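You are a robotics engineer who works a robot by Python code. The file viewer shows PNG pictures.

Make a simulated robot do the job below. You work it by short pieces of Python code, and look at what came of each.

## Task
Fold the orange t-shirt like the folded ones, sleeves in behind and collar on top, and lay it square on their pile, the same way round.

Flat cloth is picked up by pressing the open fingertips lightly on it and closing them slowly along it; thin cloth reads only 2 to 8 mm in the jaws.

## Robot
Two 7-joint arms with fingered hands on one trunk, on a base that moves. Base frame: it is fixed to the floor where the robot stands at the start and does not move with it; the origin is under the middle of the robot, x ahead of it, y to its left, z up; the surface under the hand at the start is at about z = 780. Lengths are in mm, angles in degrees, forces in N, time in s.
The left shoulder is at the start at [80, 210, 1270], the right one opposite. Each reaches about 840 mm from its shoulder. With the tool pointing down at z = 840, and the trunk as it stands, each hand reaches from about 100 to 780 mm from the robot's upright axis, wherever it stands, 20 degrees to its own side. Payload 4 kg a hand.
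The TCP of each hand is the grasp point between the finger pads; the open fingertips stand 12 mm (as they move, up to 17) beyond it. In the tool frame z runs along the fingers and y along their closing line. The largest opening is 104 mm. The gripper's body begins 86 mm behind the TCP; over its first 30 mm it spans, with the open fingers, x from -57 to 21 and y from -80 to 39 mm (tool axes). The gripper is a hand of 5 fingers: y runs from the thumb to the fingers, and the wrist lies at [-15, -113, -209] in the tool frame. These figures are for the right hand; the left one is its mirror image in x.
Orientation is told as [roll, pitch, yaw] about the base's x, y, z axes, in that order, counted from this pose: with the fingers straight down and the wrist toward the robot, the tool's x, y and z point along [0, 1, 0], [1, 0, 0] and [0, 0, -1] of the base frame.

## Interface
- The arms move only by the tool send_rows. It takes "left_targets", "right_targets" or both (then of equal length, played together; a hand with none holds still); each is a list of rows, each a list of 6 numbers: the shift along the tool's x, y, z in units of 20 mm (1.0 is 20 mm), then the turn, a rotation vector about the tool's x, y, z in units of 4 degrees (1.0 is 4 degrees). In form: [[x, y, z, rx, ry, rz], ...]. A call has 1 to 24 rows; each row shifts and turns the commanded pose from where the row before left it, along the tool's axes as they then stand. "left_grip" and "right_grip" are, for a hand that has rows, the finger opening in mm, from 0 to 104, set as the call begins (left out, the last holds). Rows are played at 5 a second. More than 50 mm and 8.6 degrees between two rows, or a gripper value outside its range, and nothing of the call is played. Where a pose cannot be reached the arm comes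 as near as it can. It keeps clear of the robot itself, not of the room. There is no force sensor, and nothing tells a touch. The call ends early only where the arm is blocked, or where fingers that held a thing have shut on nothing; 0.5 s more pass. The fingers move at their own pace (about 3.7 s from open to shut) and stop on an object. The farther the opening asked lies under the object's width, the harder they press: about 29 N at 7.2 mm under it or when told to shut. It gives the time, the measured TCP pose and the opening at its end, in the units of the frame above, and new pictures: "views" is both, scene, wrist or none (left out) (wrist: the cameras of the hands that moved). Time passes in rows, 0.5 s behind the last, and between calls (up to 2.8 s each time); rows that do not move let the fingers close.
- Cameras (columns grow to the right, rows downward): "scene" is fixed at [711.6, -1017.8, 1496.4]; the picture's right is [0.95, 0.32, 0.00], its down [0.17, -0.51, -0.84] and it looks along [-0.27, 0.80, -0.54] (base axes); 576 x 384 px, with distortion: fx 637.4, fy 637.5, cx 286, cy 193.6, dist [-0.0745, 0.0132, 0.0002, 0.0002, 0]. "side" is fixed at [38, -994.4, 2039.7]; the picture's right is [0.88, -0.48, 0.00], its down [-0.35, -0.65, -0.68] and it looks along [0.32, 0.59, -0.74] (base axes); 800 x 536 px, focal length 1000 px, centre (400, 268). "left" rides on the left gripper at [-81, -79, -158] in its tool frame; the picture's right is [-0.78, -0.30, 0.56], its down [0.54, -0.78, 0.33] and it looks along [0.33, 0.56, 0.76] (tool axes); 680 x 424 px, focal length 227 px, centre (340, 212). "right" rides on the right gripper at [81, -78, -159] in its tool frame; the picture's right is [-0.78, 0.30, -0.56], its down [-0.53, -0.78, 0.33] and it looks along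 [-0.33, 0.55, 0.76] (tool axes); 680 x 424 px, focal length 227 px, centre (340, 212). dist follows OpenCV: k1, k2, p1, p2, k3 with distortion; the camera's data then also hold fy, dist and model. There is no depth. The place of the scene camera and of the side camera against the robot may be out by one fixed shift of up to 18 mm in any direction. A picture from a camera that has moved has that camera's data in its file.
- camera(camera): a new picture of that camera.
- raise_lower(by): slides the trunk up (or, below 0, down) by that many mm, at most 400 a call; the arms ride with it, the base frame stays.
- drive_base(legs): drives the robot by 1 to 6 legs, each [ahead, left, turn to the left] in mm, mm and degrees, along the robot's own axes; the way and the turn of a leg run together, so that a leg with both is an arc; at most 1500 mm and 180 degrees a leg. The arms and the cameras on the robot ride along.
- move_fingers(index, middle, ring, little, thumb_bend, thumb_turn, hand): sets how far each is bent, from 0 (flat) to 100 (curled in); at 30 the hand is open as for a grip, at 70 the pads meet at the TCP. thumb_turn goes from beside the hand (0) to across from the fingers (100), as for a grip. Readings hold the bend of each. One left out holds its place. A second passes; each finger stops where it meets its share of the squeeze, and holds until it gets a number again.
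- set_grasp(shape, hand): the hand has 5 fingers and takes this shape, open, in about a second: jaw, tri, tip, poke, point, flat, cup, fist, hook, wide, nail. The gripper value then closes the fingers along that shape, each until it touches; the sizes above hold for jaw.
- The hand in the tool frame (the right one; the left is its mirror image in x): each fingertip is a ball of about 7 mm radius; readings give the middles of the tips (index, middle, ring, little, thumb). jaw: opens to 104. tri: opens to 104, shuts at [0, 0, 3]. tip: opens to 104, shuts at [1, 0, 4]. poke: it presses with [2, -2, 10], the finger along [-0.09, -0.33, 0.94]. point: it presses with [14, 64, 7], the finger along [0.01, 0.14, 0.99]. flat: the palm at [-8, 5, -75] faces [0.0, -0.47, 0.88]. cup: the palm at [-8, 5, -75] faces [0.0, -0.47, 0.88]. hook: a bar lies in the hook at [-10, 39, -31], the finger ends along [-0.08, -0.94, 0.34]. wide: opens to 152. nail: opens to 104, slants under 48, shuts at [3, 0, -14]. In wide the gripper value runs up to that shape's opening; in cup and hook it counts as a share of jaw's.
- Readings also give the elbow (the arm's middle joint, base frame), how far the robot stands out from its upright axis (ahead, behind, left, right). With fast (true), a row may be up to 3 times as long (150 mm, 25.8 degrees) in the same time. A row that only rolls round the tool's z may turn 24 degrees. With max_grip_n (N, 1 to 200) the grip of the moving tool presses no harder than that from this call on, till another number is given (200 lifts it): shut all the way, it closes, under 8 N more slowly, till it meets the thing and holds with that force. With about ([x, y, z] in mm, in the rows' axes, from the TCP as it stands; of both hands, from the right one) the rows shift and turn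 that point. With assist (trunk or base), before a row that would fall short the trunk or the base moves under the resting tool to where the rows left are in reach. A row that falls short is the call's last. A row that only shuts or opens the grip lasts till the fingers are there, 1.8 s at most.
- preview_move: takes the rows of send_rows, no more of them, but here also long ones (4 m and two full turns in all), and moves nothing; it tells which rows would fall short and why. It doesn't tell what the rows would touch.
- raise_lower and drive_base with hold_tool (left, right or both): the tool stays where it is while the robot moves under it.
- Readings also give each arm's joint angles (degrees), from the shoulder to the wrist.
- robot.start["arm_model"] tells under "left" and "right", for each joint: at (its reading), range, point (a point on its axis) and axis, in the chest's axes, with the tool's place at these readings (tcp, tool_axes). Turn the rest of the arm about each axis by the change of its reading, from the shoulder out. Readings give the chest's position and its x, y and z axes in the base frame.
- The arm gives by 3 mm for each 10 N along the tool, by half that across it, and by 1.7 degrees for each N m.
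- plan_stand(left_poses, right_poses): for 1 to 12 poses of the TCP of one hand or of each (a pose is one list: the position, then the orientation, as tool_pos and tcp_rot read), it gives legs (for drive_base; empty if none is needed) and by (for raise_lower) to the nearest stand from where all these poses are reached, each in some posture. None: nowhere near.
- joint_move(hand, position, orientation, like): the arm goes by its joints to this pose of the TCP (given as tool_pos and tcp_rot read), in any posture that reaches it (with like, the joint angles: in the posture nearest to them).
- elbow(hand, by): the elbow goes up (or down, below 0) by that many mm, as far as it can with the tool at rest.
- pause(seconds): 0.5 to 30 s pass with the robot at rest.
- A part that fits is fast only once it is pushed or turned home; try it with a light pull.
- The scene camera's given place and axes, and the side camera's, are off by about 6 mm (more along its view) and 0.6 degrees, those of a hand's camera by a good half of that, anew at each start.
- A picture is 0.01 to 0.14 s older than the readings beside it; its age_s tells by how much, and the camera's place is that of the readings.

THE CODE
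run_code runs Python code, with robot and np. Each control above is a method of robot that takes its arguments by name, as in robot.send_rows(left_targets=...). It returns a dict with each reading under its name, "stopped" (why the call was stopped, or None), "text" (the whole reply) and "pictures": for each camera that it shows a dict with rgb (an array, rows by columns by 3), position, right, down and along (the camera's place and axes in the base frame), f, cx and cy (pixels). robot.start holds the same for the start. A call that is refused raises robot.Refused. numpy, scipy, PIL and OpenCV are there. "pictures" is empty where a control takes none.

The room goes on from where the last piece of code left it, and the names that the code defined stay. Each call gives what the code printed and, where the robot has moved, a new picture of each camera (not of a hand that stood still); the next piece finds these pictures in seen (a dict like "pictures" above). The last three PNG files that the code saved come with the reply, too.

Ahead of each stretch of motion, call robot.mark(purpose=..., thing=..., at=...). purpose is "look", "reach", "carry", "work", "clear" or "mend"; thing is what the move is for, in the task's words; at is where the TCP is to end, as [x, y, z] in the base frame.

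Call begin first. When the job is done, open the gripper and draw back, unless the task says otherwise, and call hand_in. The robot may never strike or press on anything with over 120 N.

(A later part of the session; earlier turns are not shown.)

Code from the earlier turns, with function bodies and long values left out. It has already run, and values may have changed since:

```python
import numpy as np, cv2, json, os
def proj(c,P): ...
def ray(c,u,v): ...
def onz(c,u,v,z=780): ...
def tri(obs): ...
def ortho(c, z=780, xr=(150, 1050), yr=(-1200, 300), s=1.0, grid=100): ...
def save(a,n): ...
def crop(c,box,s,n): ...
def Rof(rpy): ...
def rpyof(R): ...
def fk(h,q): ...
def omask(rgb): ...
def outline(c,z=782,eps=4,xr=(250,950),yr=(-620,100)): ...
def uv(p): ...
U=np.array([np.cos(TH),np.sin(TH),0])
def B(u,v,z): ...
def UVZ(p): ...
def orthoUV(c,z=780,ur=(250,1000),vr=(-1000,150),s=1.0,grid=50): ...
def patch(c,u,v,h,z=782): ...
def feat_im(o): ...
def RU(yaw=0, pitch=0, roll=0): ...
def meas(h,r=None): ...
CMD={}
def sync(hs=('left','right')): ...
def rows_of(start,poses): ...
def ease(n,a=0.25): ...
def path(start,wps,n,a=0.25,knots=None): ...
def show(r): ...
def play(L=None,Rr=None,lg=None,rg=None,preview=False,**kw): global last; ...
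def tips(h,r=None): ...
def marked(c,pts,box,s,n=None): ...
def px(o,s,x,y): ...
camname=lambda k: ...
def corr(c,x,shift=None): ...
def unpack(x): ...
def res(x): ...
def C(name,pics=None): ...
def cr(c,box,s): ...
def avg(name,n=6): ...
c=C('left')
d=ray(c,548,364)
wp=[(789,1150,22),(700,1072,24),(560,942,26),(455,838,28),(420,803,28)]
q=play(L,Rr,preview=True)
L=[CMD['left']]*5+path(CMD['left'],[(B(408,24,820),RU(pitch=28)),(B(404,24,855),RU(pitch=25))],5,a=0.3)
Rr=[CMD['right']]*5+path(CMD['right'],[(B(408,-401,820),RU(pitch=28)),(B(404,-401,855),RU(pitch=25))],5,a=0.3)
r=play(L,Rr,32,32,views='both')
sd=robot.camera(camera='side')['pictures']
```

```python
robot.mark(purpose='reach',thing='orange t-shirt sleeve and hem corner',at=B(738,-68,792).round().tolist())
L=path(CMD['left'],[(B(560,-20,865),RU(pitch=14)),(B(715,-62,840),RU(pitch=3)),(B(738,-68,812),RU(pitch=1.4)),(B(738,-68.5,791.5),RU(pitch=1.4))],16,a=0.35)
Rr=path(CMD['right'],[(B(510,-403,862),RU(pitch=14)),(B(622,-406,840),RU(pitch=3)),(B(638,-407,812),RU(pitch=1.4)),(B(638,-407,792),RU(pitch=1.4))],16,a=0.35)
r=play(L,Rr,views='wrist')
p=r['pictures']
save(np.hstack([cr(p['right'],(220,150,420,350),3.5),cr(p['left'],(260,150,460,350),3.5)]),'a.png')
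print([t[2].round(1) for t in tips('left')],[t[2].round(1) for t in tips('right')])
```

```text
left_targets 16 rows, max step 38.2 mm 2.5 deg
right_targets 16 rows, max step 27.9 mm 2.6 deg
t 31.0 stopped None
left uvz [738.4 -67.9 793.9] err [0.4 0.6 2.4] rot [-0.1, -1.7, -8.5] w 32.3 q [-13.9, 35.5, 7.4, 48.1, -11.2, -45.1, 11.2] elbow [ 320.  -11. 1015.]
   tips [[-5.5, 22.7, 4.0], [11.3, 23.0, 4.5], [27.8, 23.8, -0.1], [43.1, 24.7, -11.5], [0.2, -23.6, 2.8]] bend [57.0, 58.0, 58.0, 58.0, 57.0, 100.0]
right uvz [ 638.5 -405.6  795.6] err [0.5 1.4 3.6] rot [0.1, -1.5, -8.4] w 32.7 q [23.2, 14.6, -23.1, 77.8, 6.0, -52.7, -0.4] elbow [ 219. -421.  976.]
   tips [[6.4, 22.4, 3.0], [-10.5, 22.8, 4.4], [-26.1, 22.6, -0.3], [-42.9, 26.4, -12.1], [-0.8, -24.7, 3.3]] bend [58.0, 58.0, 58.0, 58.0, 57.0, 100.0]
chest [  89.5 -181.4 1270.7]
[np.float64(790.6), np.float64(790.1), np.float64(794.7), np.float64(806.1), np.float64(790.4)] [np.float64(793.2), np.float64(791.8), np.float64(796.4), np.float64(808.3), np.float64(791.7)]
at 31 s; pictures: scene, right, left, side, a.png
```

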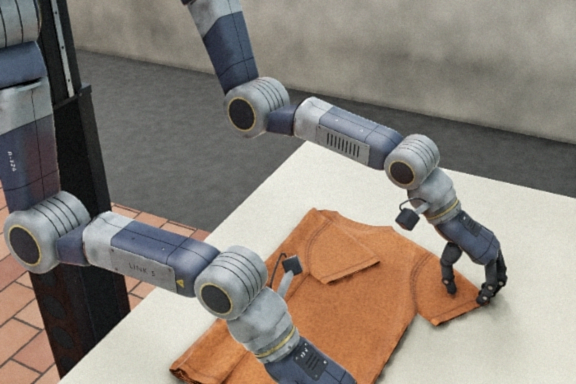

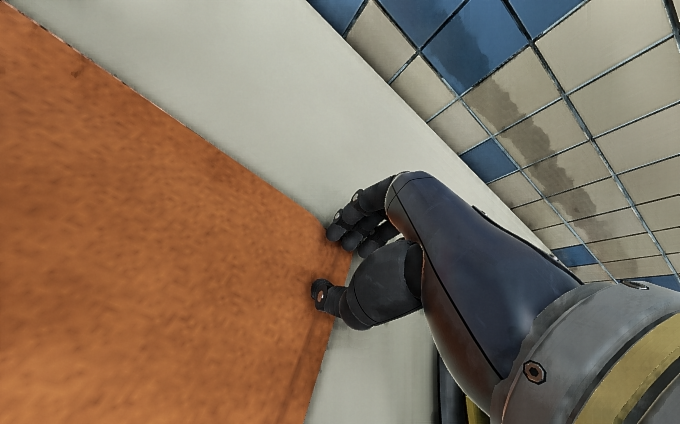

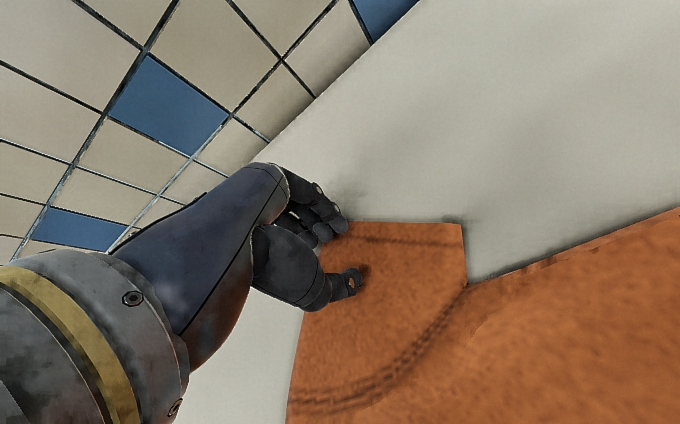

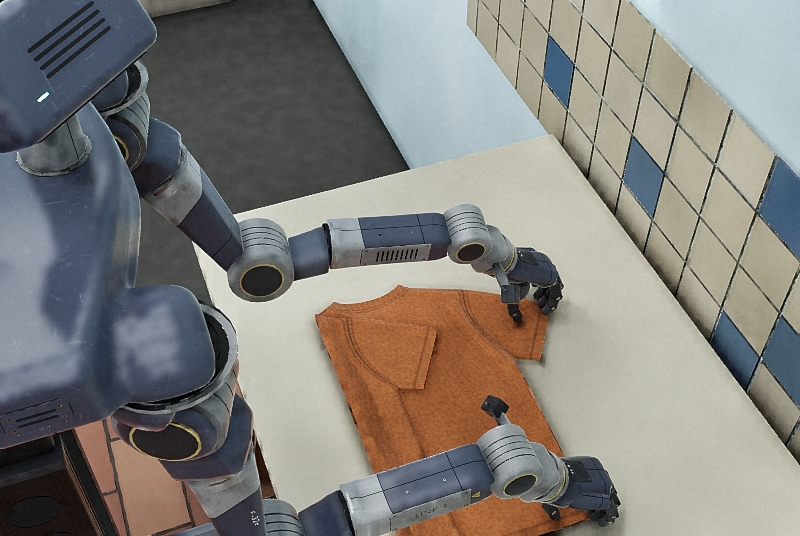

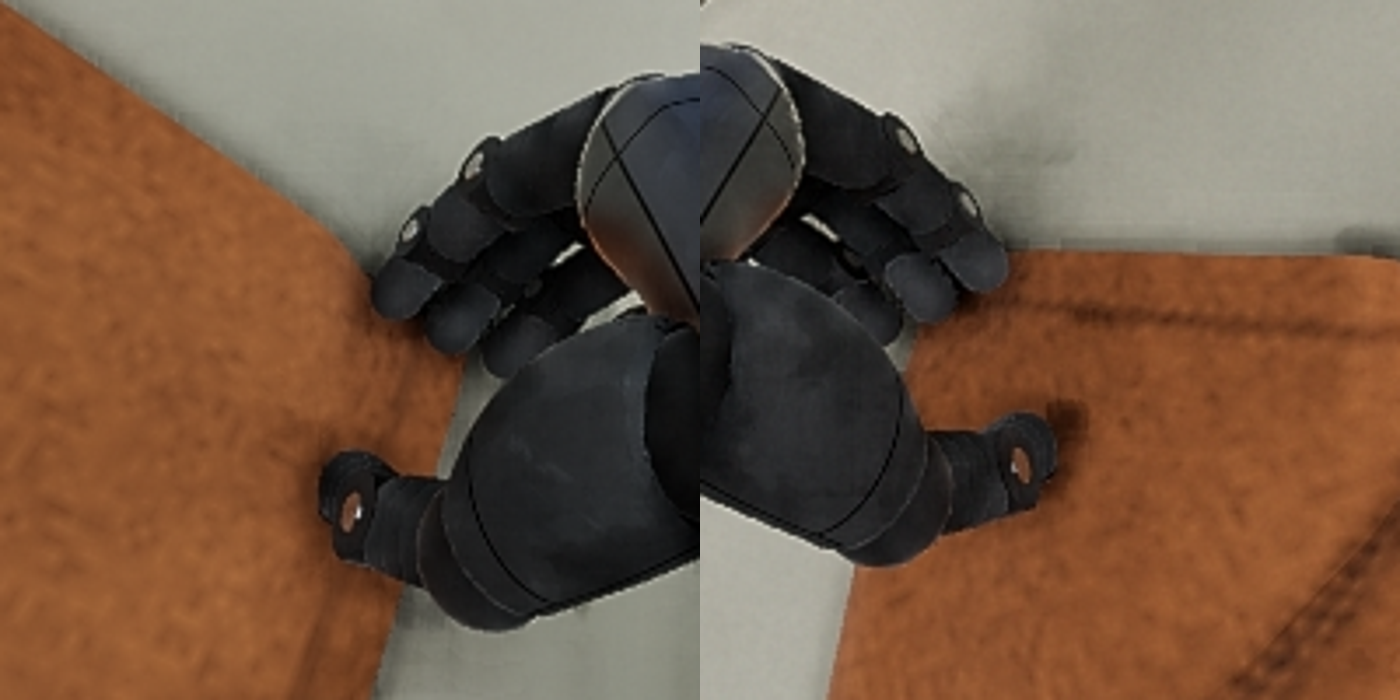

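```python
robot.mark(purpose='work',thing='orange t-shirt sleeve and hem corner',at=B(738,-68,792).round().tolist())
r=play([CMD['left']]*7,[CMD['right']]*7,0,0,views='wrist')
p=r['pictures']
save(np.hstack([cr(p['right'],(220,150,420,350),3.5),cr(p['left'],(260,150,460,350),3.5)]),'a.png')
sd=robot.camera(camera='side')['pictures']
save(orthoUV(C('side',sd),z=786,ur=(350,850),vr=(-480,130),s=2),'b.png')
```

```text
left_targets 7 rows, max step 0.0 mm 0.0 deg
right_targets 7 rows, max step 0.0 mm 0.0 deg
t 34.2 stopped None
left uvz [739.3 -67.9 793.9] err [1.3 0.6 2.4] rot [-0.1, -1.8, -8.5] w 0.0 q [-13.9, 35.7, 7.4, 47.8, -11.3, -44.9, 11.2] elbow [ 321.  -11. 1015.]
   tips [[-7.5, 3.6, 5.9], [9.1, 3.8, 4.5], [26.6, -0.9, 0.2], [43.3, 2.6, -12.3], [0.0, -4.8, 2.6]] bend [68.0, 71.0, 72.0, 72.0, 70.0, 100.0]
right uvz [ 639.1 -405.6  796.1] err [1.1 1.4 4.1] rot [0.0, -1.7, -8.3] w 0.0 q [23.2, 14.6, -23.1, 77.9, 6.0, -52.6, -0.4] elbow [ 219. -421.  976.]
   tips [[7.0, 4.9, 5.0], [-5.3, 4.8, 4.1], [-27.3, 0.0, 0.4], [-43.1, 0.3, -12.1], [-0.1, -8.2, 4.3]] bend [69.0, 70.0, 72.0, 72.0, 70.0, 100.0]
chest [  89.4 -181.3 1270.5]
at 36 s; pictures: scene, right, left, side, a.png, b.png
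```

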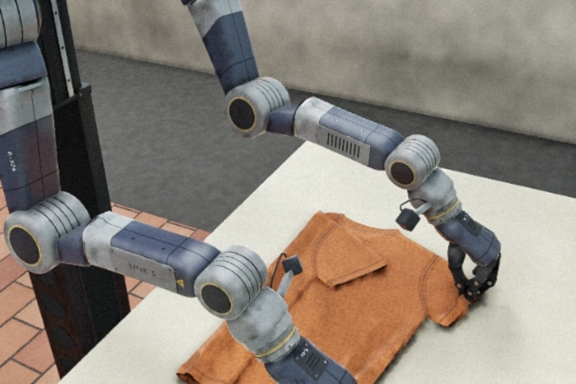

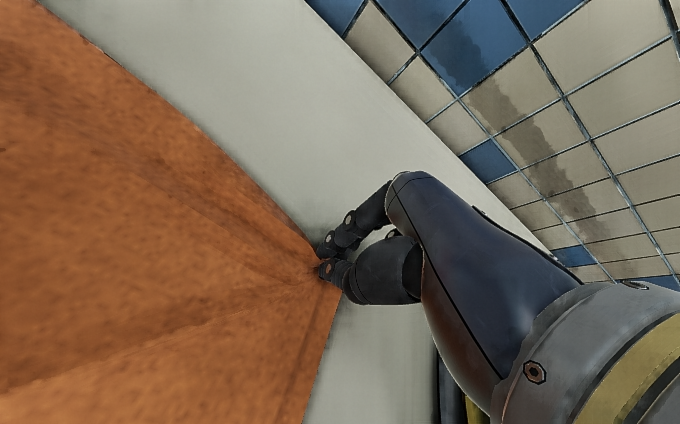

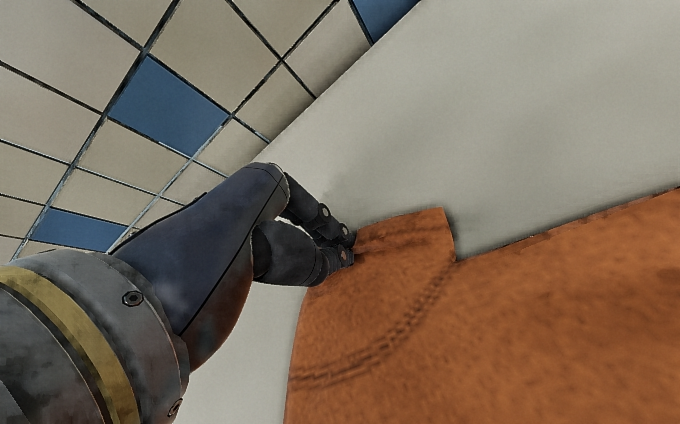

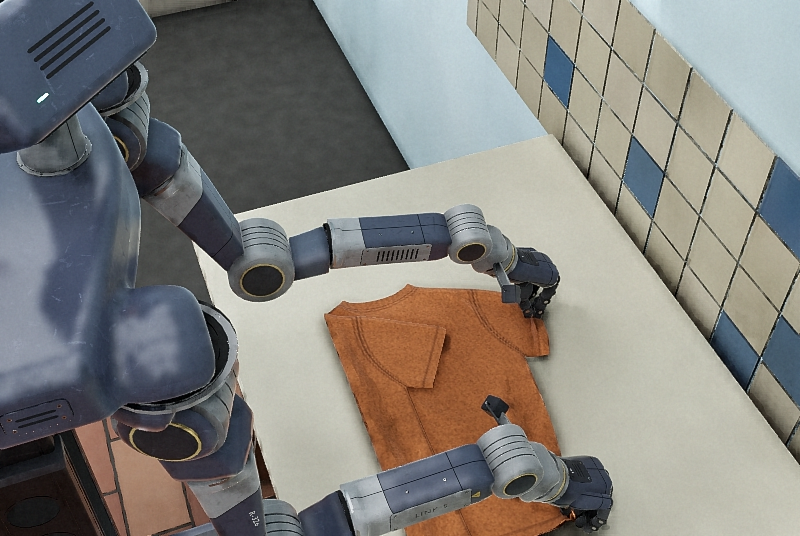

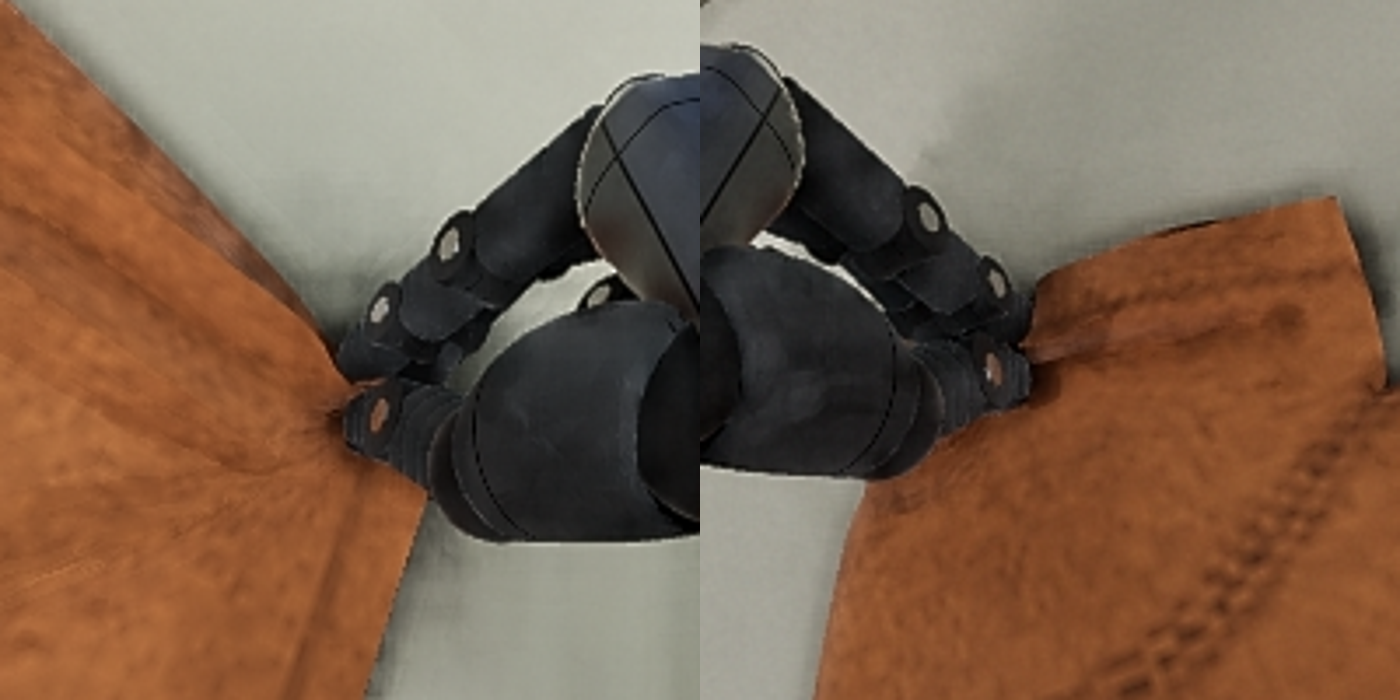

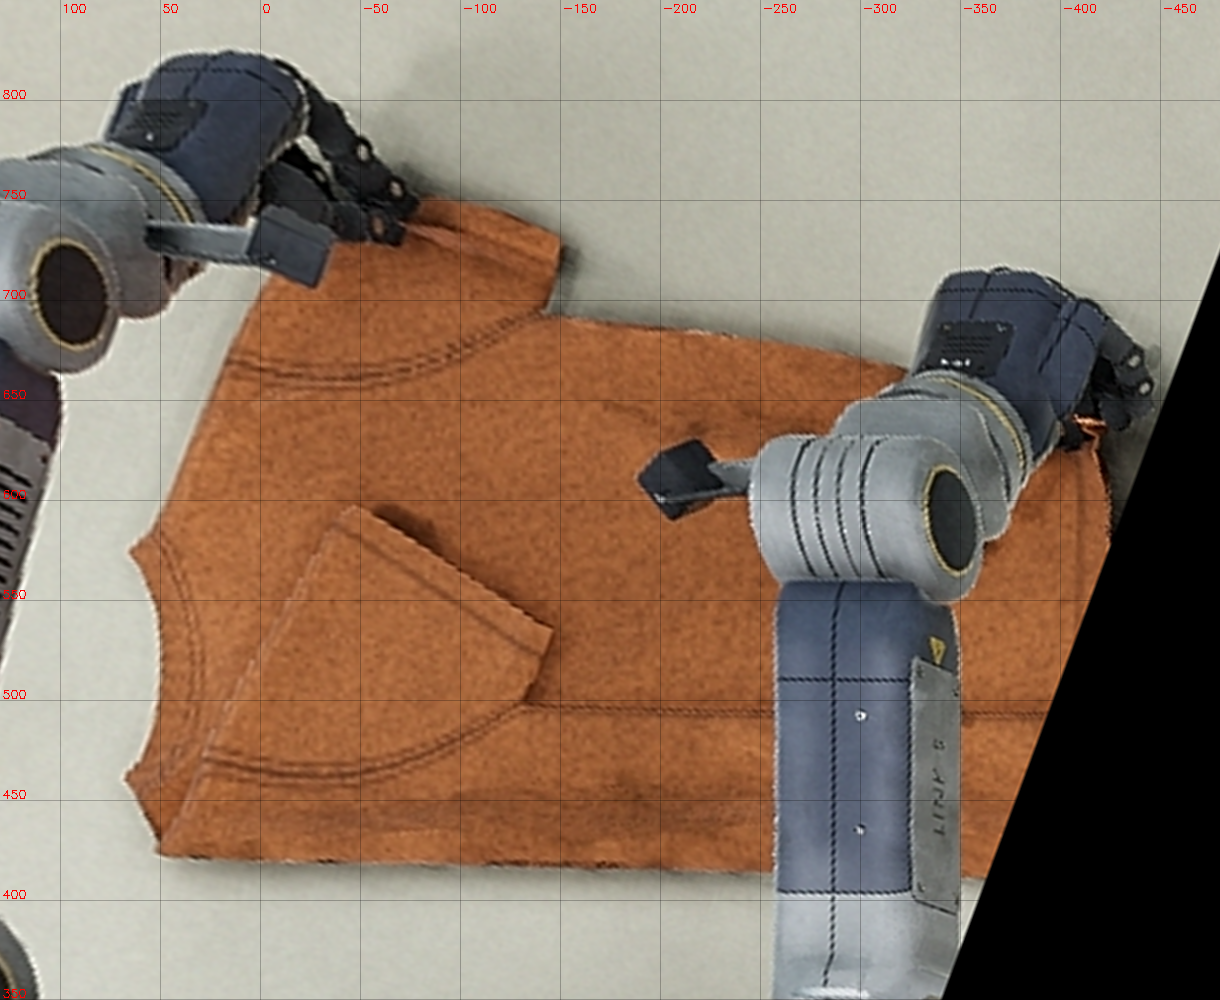

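```python
def arc(uc,r0,r1,v0,v1,z0,z1,p0,p1,n,k=0.9,a=0.3):
    out=[]
    for s in ease(n,a):
        ph=np.pi*s;r=r0+(r1-r0)*s
        out.append((B(uc+r*np.cos(ph),v0+(v1-v0)*s,z0+(z1-z0)*s+k*r*np.sin(ph)),RU(pitch=p0+(p1-p0)*s)))
    return out
L=arc(609,129,114,-68.5,-68,793,812,1.4,28,20)
Rr=arc(600,38,24,-407,-409,794,806,1.4,28,20,k=1.1)
q=play(L,Rr,preview=True)
robot.mark(purpose='work',thing='orange t-shirt side and sleeve',at=B(495,-68,812).round().tolist())
if 'every row is in reach' in q['text']: r=play(L,Rr)
sd=robot.camera(camera='side')['pictures'];sc=robot.camera(camera='scene')['pictures']
save(orthoUV(C('side',sd),z=790,ur=(350,750),vr=(-480,130),s=2),'a.png')
save(orthoUV(C('scene',sc),z=790,ur=(350,750),vr=(-480,130),s=2),'b.png')
```

```text
left_targets 20 rows, max step 27.8 mm 1.9 deg
right_targets 20 rows, max step 8.7 mm 1.9 deg
every row is in reach
left fingertips at the last pose, as now bent (base frame): [[484.0, -146.0, 809.0], [485.0, -130.0, 810.0], [483.0, -112.0, 811.0], [482.0, -95.0, 823.0], [476.0, -138.0, 806.0]]
right fingertips at the last pose, as now bent (base frame): [[517.0, -480.0, 804.0], [516.0, -493.0, 805.0], [507.0, -513.0, 807.0], [500.0, -528.0, 818.0], [506.0, -485.0, 800.0]]
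left_targets 20 rows, max step 27.8 mm 1.9 deg
right_targets 20 rows, max step 8.7 mm 1.9 deg
t 40.5 stopped None
left uvz [495.5 -67.6 811.9] err [ 0.5  0.4 -0.1] rot [-0.1, -27.9, -8.4] w 0.0 q [-17.2, -24.7, -8.3, 98.7, -68.1, -25.4, 73.6] elbow [  31.   74. 1006.]
   tips [[-6.4, 2.8, 4.9], [9.1, 3.8, 4.5], [26.6, -0.9, 0.2], [43.3, 2.6, -12.3], [1.4, -5.1, 3.0]] bend [69.0, 71.0, 72.0, 72.0, 70.0, 100.0]
right uvz [ 576.4 -406.9  806.5] err [0.4 2.1 0.5] rot [0.0, -27.9, -8.3] w 0.0 q [19.9, -13.1, -8.5, 90.8, 35.2, -16.6, -40.7] elbow [  86. -364.  982.]
   tips [[7.0, 4.9, 5.0], [-6.3, 6.0, 5.6], [-27.3, 0.0, 0.4], [-43.1, 0.3, -12.1], [-1.2, -6.8, 4.6]] bend [69.0, 70.0, 72.0, 72.0, 70.0, 100.0]
chest [  88.9 -181.1 1270.1]
at 42 s; pictures: scene, right, left, side, a.png, b.png
```

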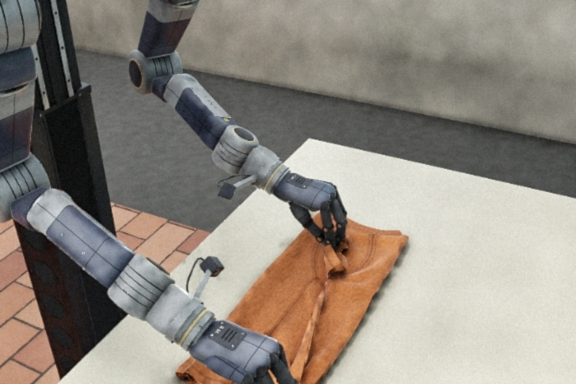

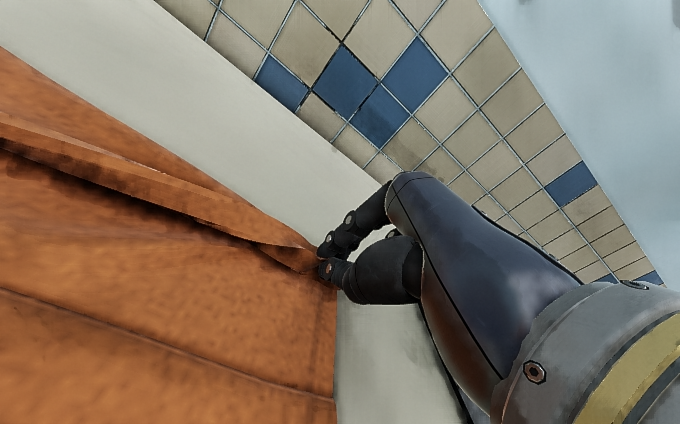

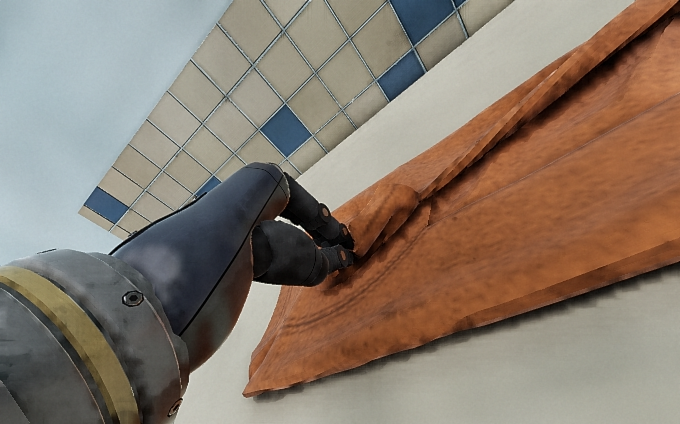

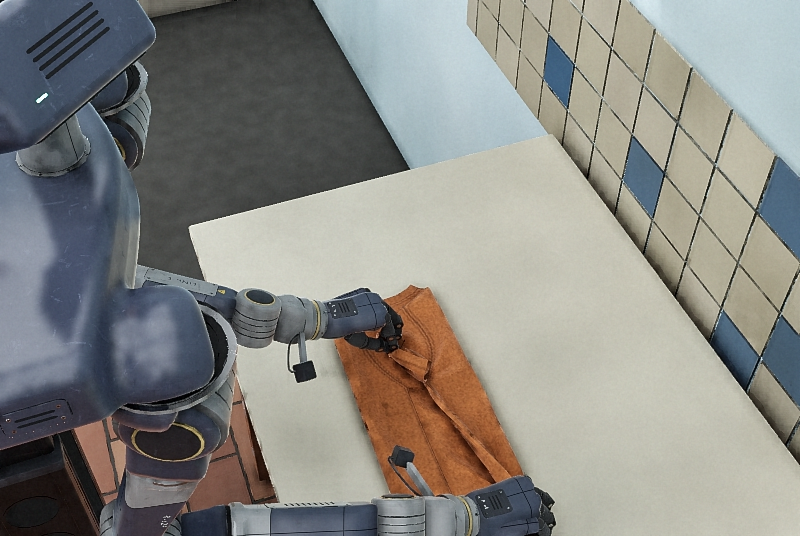

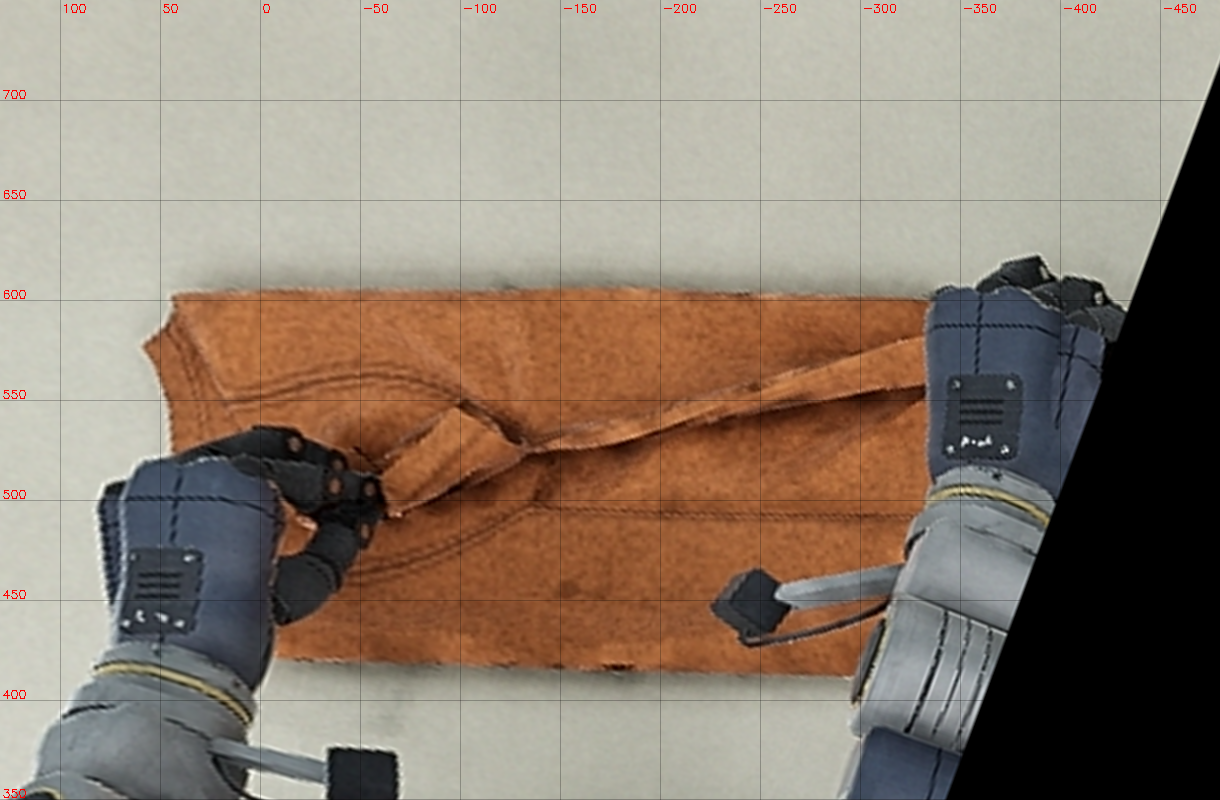

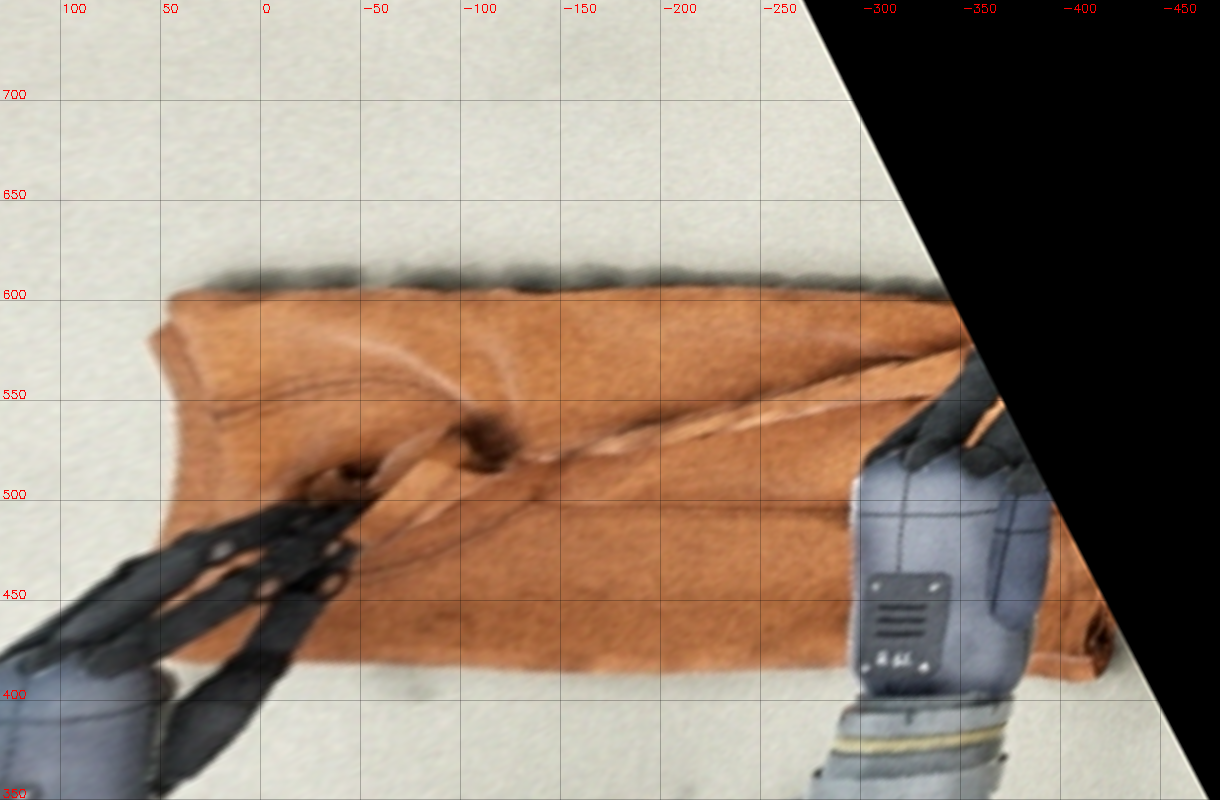

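```python
robot.mark(purpose='clear',thing='orange t-shirt side and sleeve',at=B(500,-68,810).round().tolist())
L=path(CMD['left'],[(B(502,-68,810),RU(pitch=6))],8,a=0.3)
Rr=path(CMD['right'],[(B(580,-409,806),RU(pitch=6))],8,a=0.3)
r=play(L,Rr,44,44,views='wrist')
p=r['pictures']
save(np.hstack([cr(p['right'],(180,130,420,370),3),cr(p['left'],(260,130,500,370),3)]),'c.png')
sd=robot.camera(camera='side')['pictures'];sc=robot.camera(camera='scene')['pictures']
save(np.vstack([orthoUV(C('side',sd),z=790,ur=(380,660),vr=(-480,130),s=2),orthoUV(C('scene',sc),z=790,ur=(380,660),vr=(-480,130),s=2)]),'a.png')
```

```text
left_targets 8 rows, max step 1.3 mm 3.9 deg
right_targets 8 rows, max step 0.7 mm 3.9 deg
t 44.8 stopped None
left uvz [501.3 -67.6 809.4] err [-0.7  0.4 -0.6] rot [-0.2, -6.3, -8.3] w 44.8 q [-25.3, -12.9, 2.2, 103.5, -19.5, -51.2, 30.1] elbow [ 88.  65. 982.]
   tips [[-5.8, 29.7, 3.7], [11.0, 27.9, 4.8], [27.3, 28.5, 0.1], [42.9, 30.9, -11.3], [-0.2, -29.4, 2.8]] bend [53.0, 53.0, 53.0, 53.0, 52.0, 100.0]
right uvz [ 579.8 -407.1  806.5] err [-0.2  1.9  0.5] rot [0.1, -6.4, -8.6] w 44.4 q [27.6, -0.7, -20.7, 92.9, 5.7, -49.2, -8.5] elbow [ 145. -387.  970.]
   tips [[5.7, 29.4, 4.4], [-11.2, 28.9, 3.7], [-27.5, 30.5, 0.3], [-41.0, 32.0, -11.4], [0.1, -30.1, 3.5]] bend [53.0, 53.0, 53.0, 53.0, 52.0, 100.0]
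chest [  89.6 -181.3 1270.1]
at 45 s; pictures: scene, right, left, side, c.png, a.png
```

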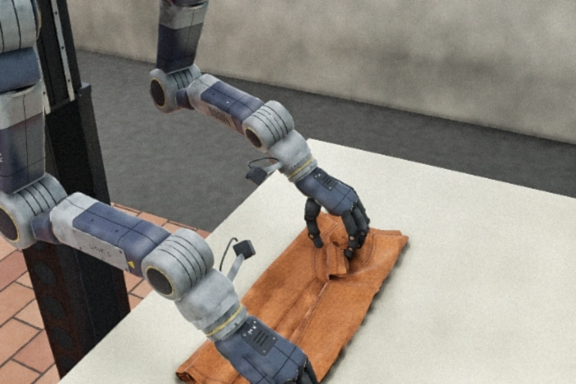

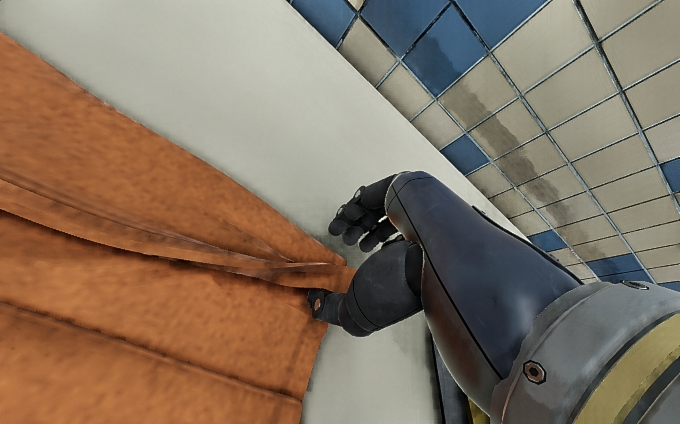

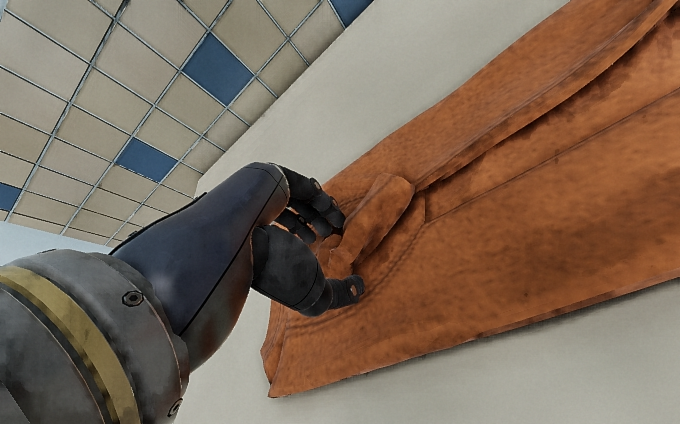

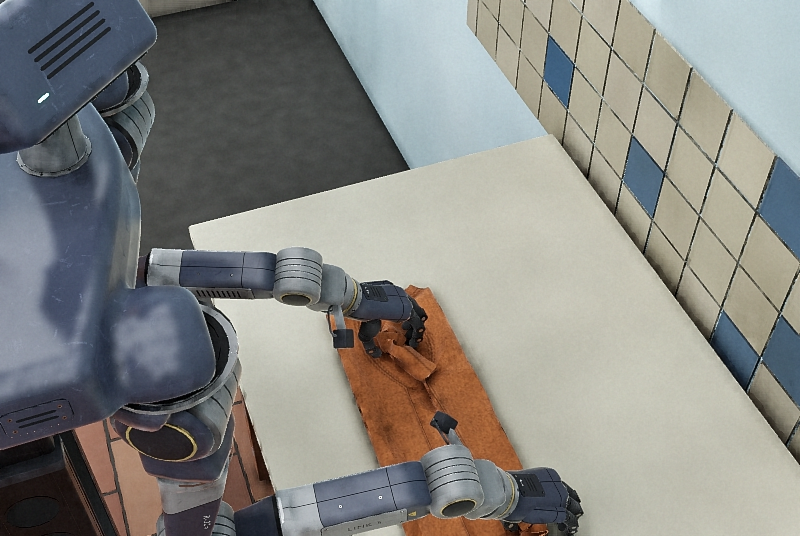

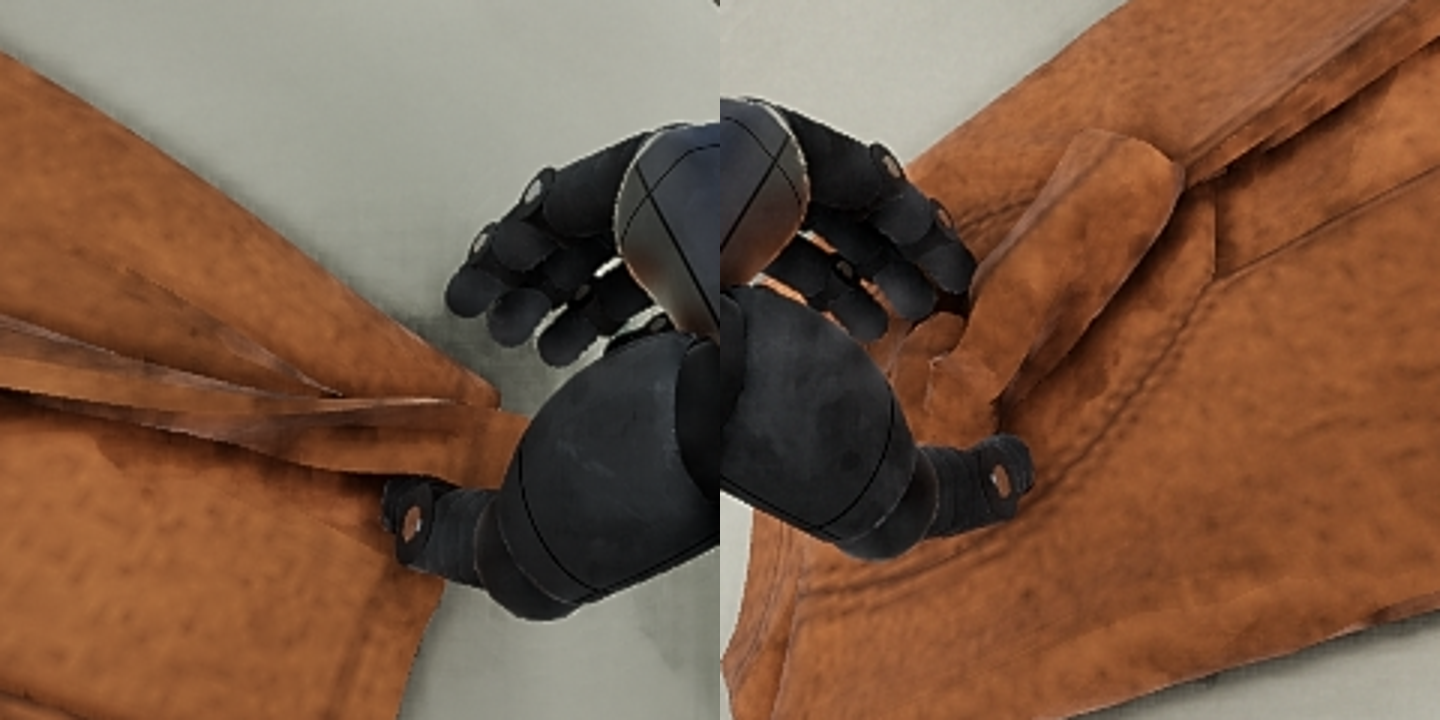

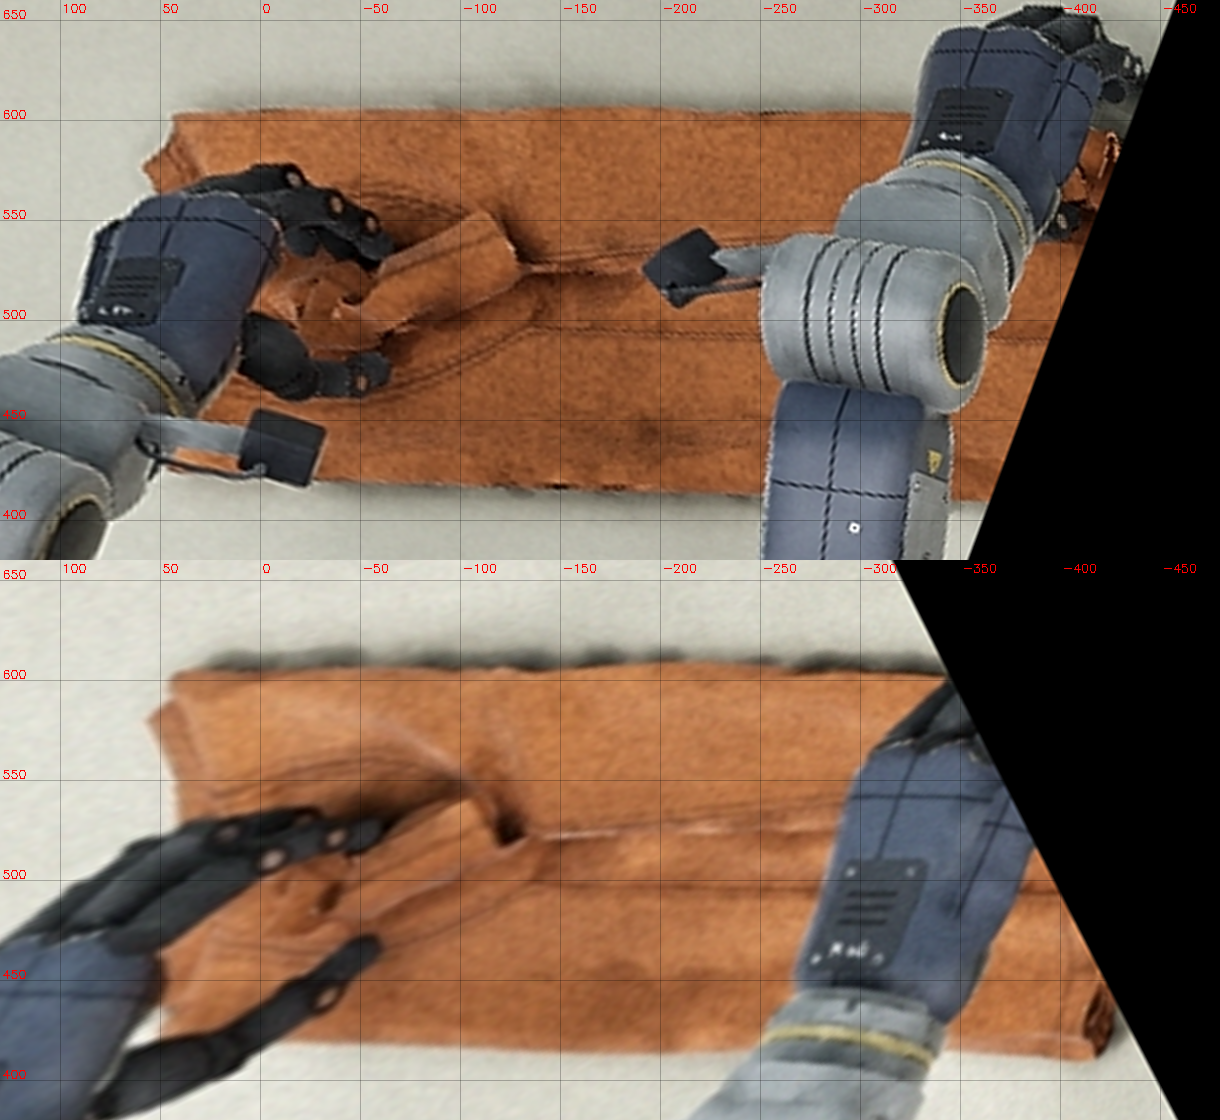

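```python
P4=dict(seen)
cs,cc,cl,crr=C('side',P4),C('scene',P4),C('left',P4),C('right',P4)
def pxUV(c,u,v,z): return proj(c,B(u,v,z))
p,e=tri([(cs,*pxUV(cs,553,-110,790)),(cc,*pxUV(cc,541,-103,790)),(cl,*px((260,130),3,1088-720,130))]);print('cuff corner',UVZ(p).round(1),e)
p,e=tri([(cs,*pxUV(cs,496,-138,790)),(cc,*pxUV(cc,499,-137,790)),(cl,*px((260,130),3,1214-720,278))]);print('armpit1',UVZ(p).round(1),e)
p,e=tri([(cs,*pxUV(cs,527,-131,790)),(cl,*px((260,130),3,1184-720,178))]);print('armpit2',UVZ(p).round(1),e)
p,e=tri([(cs,*pxUV(cs,506,-38,790)),(cl,*px((260,130),3,935-720,362))]);print('cuff tip',UVZ(p).round(1),e)
save(cr(P4['side'],(350,300,460,400),9),'a.png')
save(cr(P4['side'],(490,490,590,536),10),'b.png')
save(np.hstack([cr(P4['right'],(230,220,370,340),6),cr(P4['left'],(300,160,440,280),6)]),'c.png')
```

```text
cuff corner [ 548.3 -124.7  809.2] [1.8, 1.2, 1.4]
armpit1 [ 497.7 -134.   786.6] [1.6, 0.5, 1.3]
armpit2 [ 522.4 -140.1  801.5] [1.6, 1.6]
cuff tip [496.  -66.2 826.1] [1.2, 1.2]
at 45 s; pictures: a.png, b.png, c.png
```

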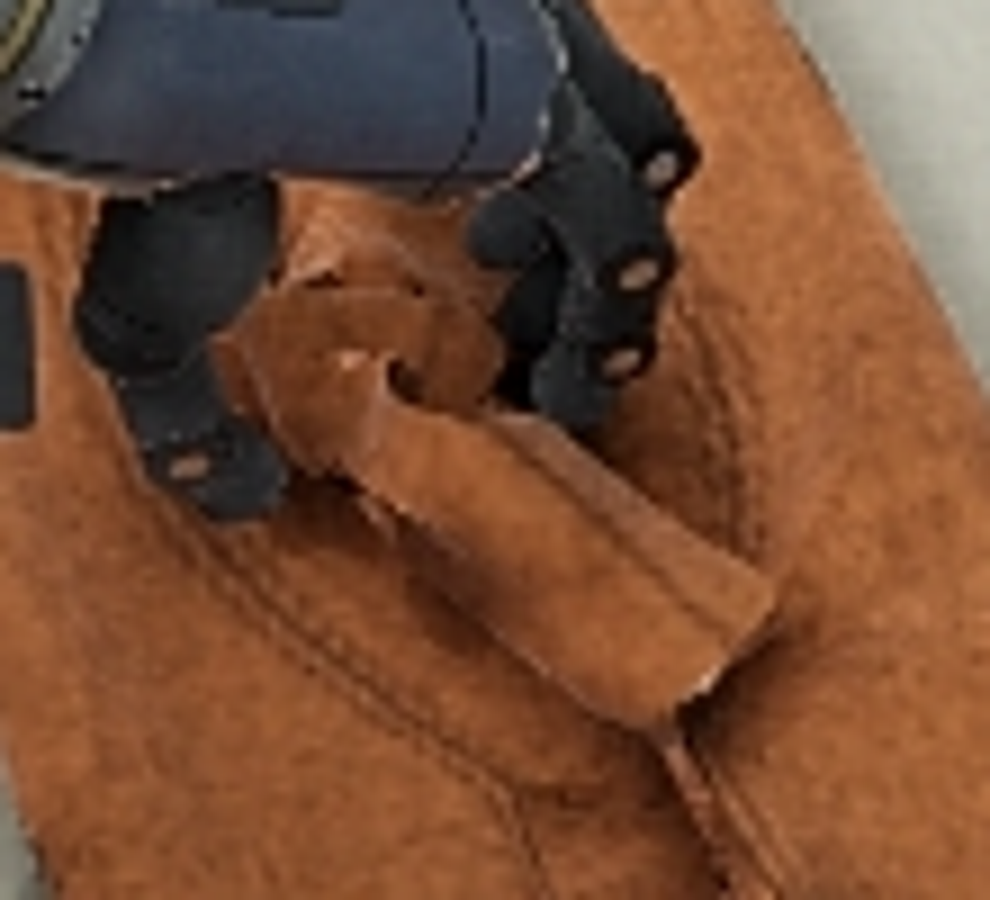

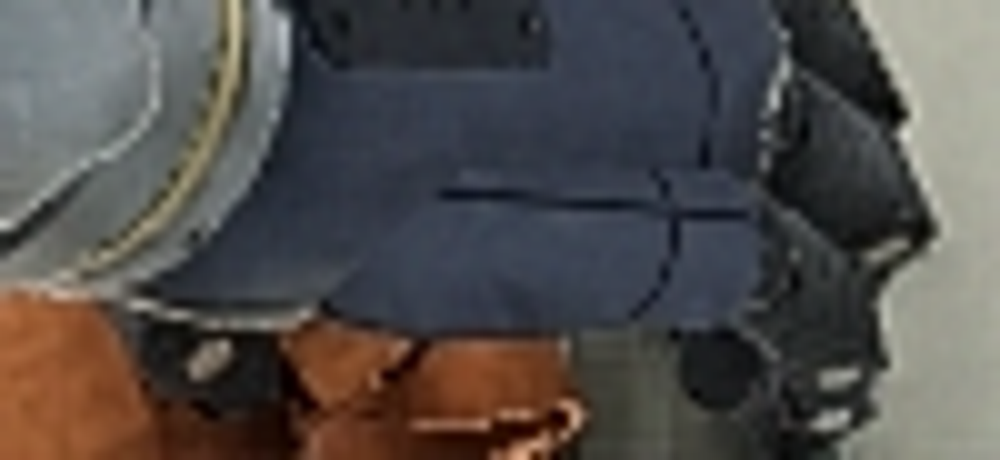

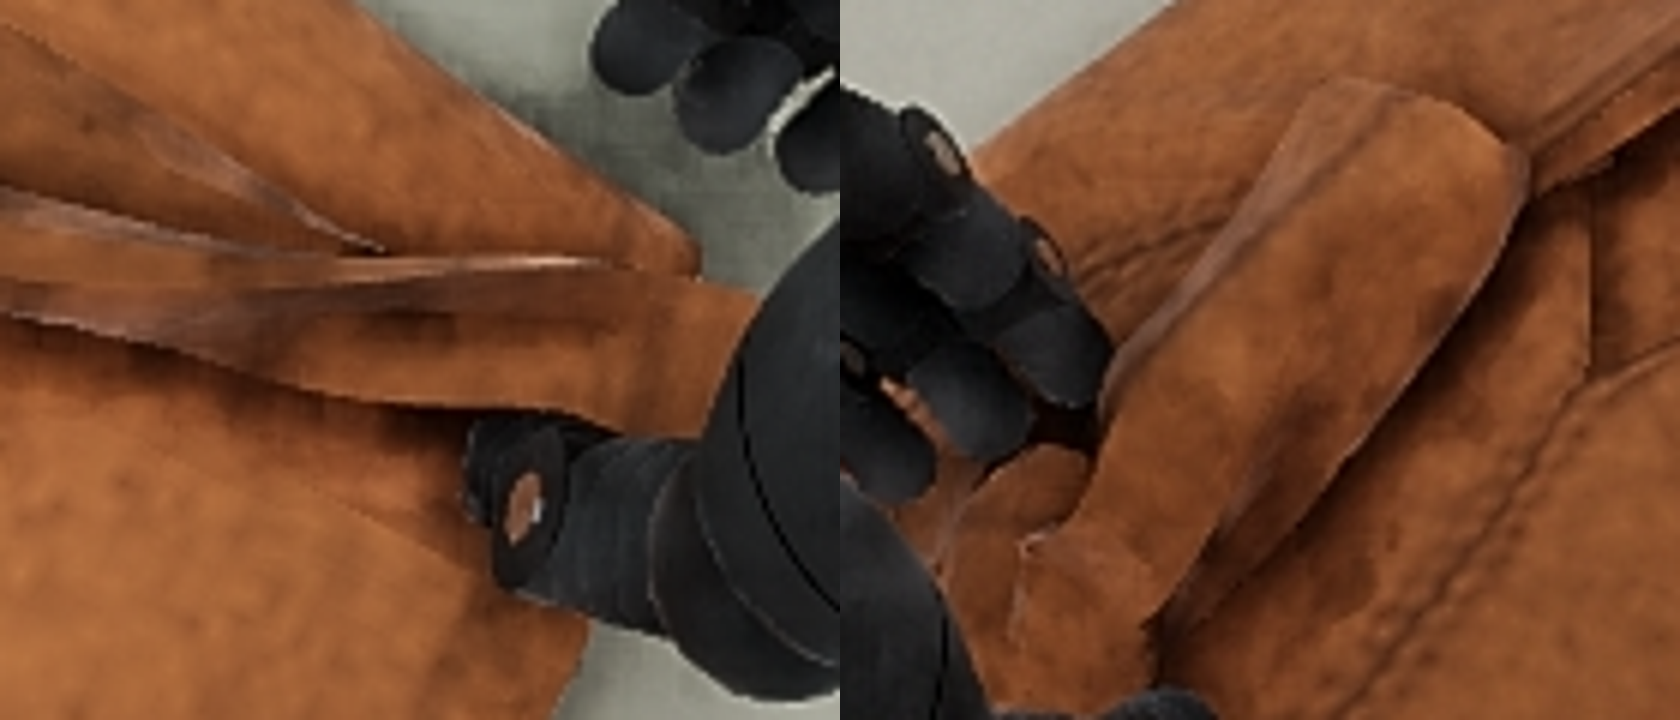

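```python
robot.mark(purpose='work',thing='orange t-shirt cuff and side edge',at=B(410,-100,860).round().tolist())
L=path(CMD['left'],[(B(485,-73,811),RU(pitch=-1)),(B(455,-85,811),RU(pitch=-2)),(B(425,-96,812),RU(pitch=-2)),(B(408,-100,830),RU(pitch=0)),(B(410,-100,875),RU(pitch=0))],16,a=0.25,knots=[0,.16,.38,.6,.78,1])
Rr=path(CMD['right'],[(B(565,-407,810),RU(pitch=-1)),(B(535,-405,810),RU(pitch=-2)),(B(505,-404,811),RU(pitch=-2)),(B(488,-404,830),RU(pitch=0)),(B(485,-404,875),RU(pitch=0))],16,a=0.25,knots=[0,.16,.38,.6,.78,1])
r=play(L,Rr)
sd=robot.camera(camera='side')['pictures'];sc=robot.camera(camera='scene')['pictures']
save(np.vstack([orthoUV(C('side',sd),z=790,ur=(380,660),vr=(-480,130),s=2),orthoUV(C('scene',sc),z=790,ur=(380,660),vr=(-480,130),s=2)]),'a.png')
```

```text
left_targets 16 rows, max step 14.3 mm 2.9 deg
right_targets 16 rows, max step 14.3 mm 2.9 deg
t 48.5 stopped None
left uvz [ 409.3 -100.   874.5] err [-0.7  0.  -0.5] rot [-0.3, 0.1, -8.1] w 44.9 q [-30.9, -19.0, -8.3, 122.7, -25.2, -74.3, 38.5] elbow [ 69.  91. 993.]
   tips [[-5.8, 29.7, 3.7], [11.0, 27.9, 4.8], [27.3, 28.5, 0.1], [42.9, 30.9, -11.3], [-0.2, -29.4, 2.8]] bend [53.0, 53.0, 53.0, 53.0, 52.0, 100.0]
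right uvz [ 484.1 -402.5  875.7] err [-0.9  1.5  0.7] rot [0.0, 0.1, -8.4] w 44.4 q [32.6, -12.2, -21.3, 118.1, 3.5, -70.5, -13.0] elbow [  96. -353.  981.]
   tips [[5.7, 29.4, 4.4], [-11.2, 28.9, 3.7], [-27.5, 30.5, 0.3], [-41.0, 32.0, -11.4], [0.1, -30.1, 3.5]] bend [53.0, 53.0, 53.0, 53.0, 52.0, 100.0]
chest [  89.  -181.2 1270. ]
at 48 s; pictures: scene, right, left, side, a.png
```

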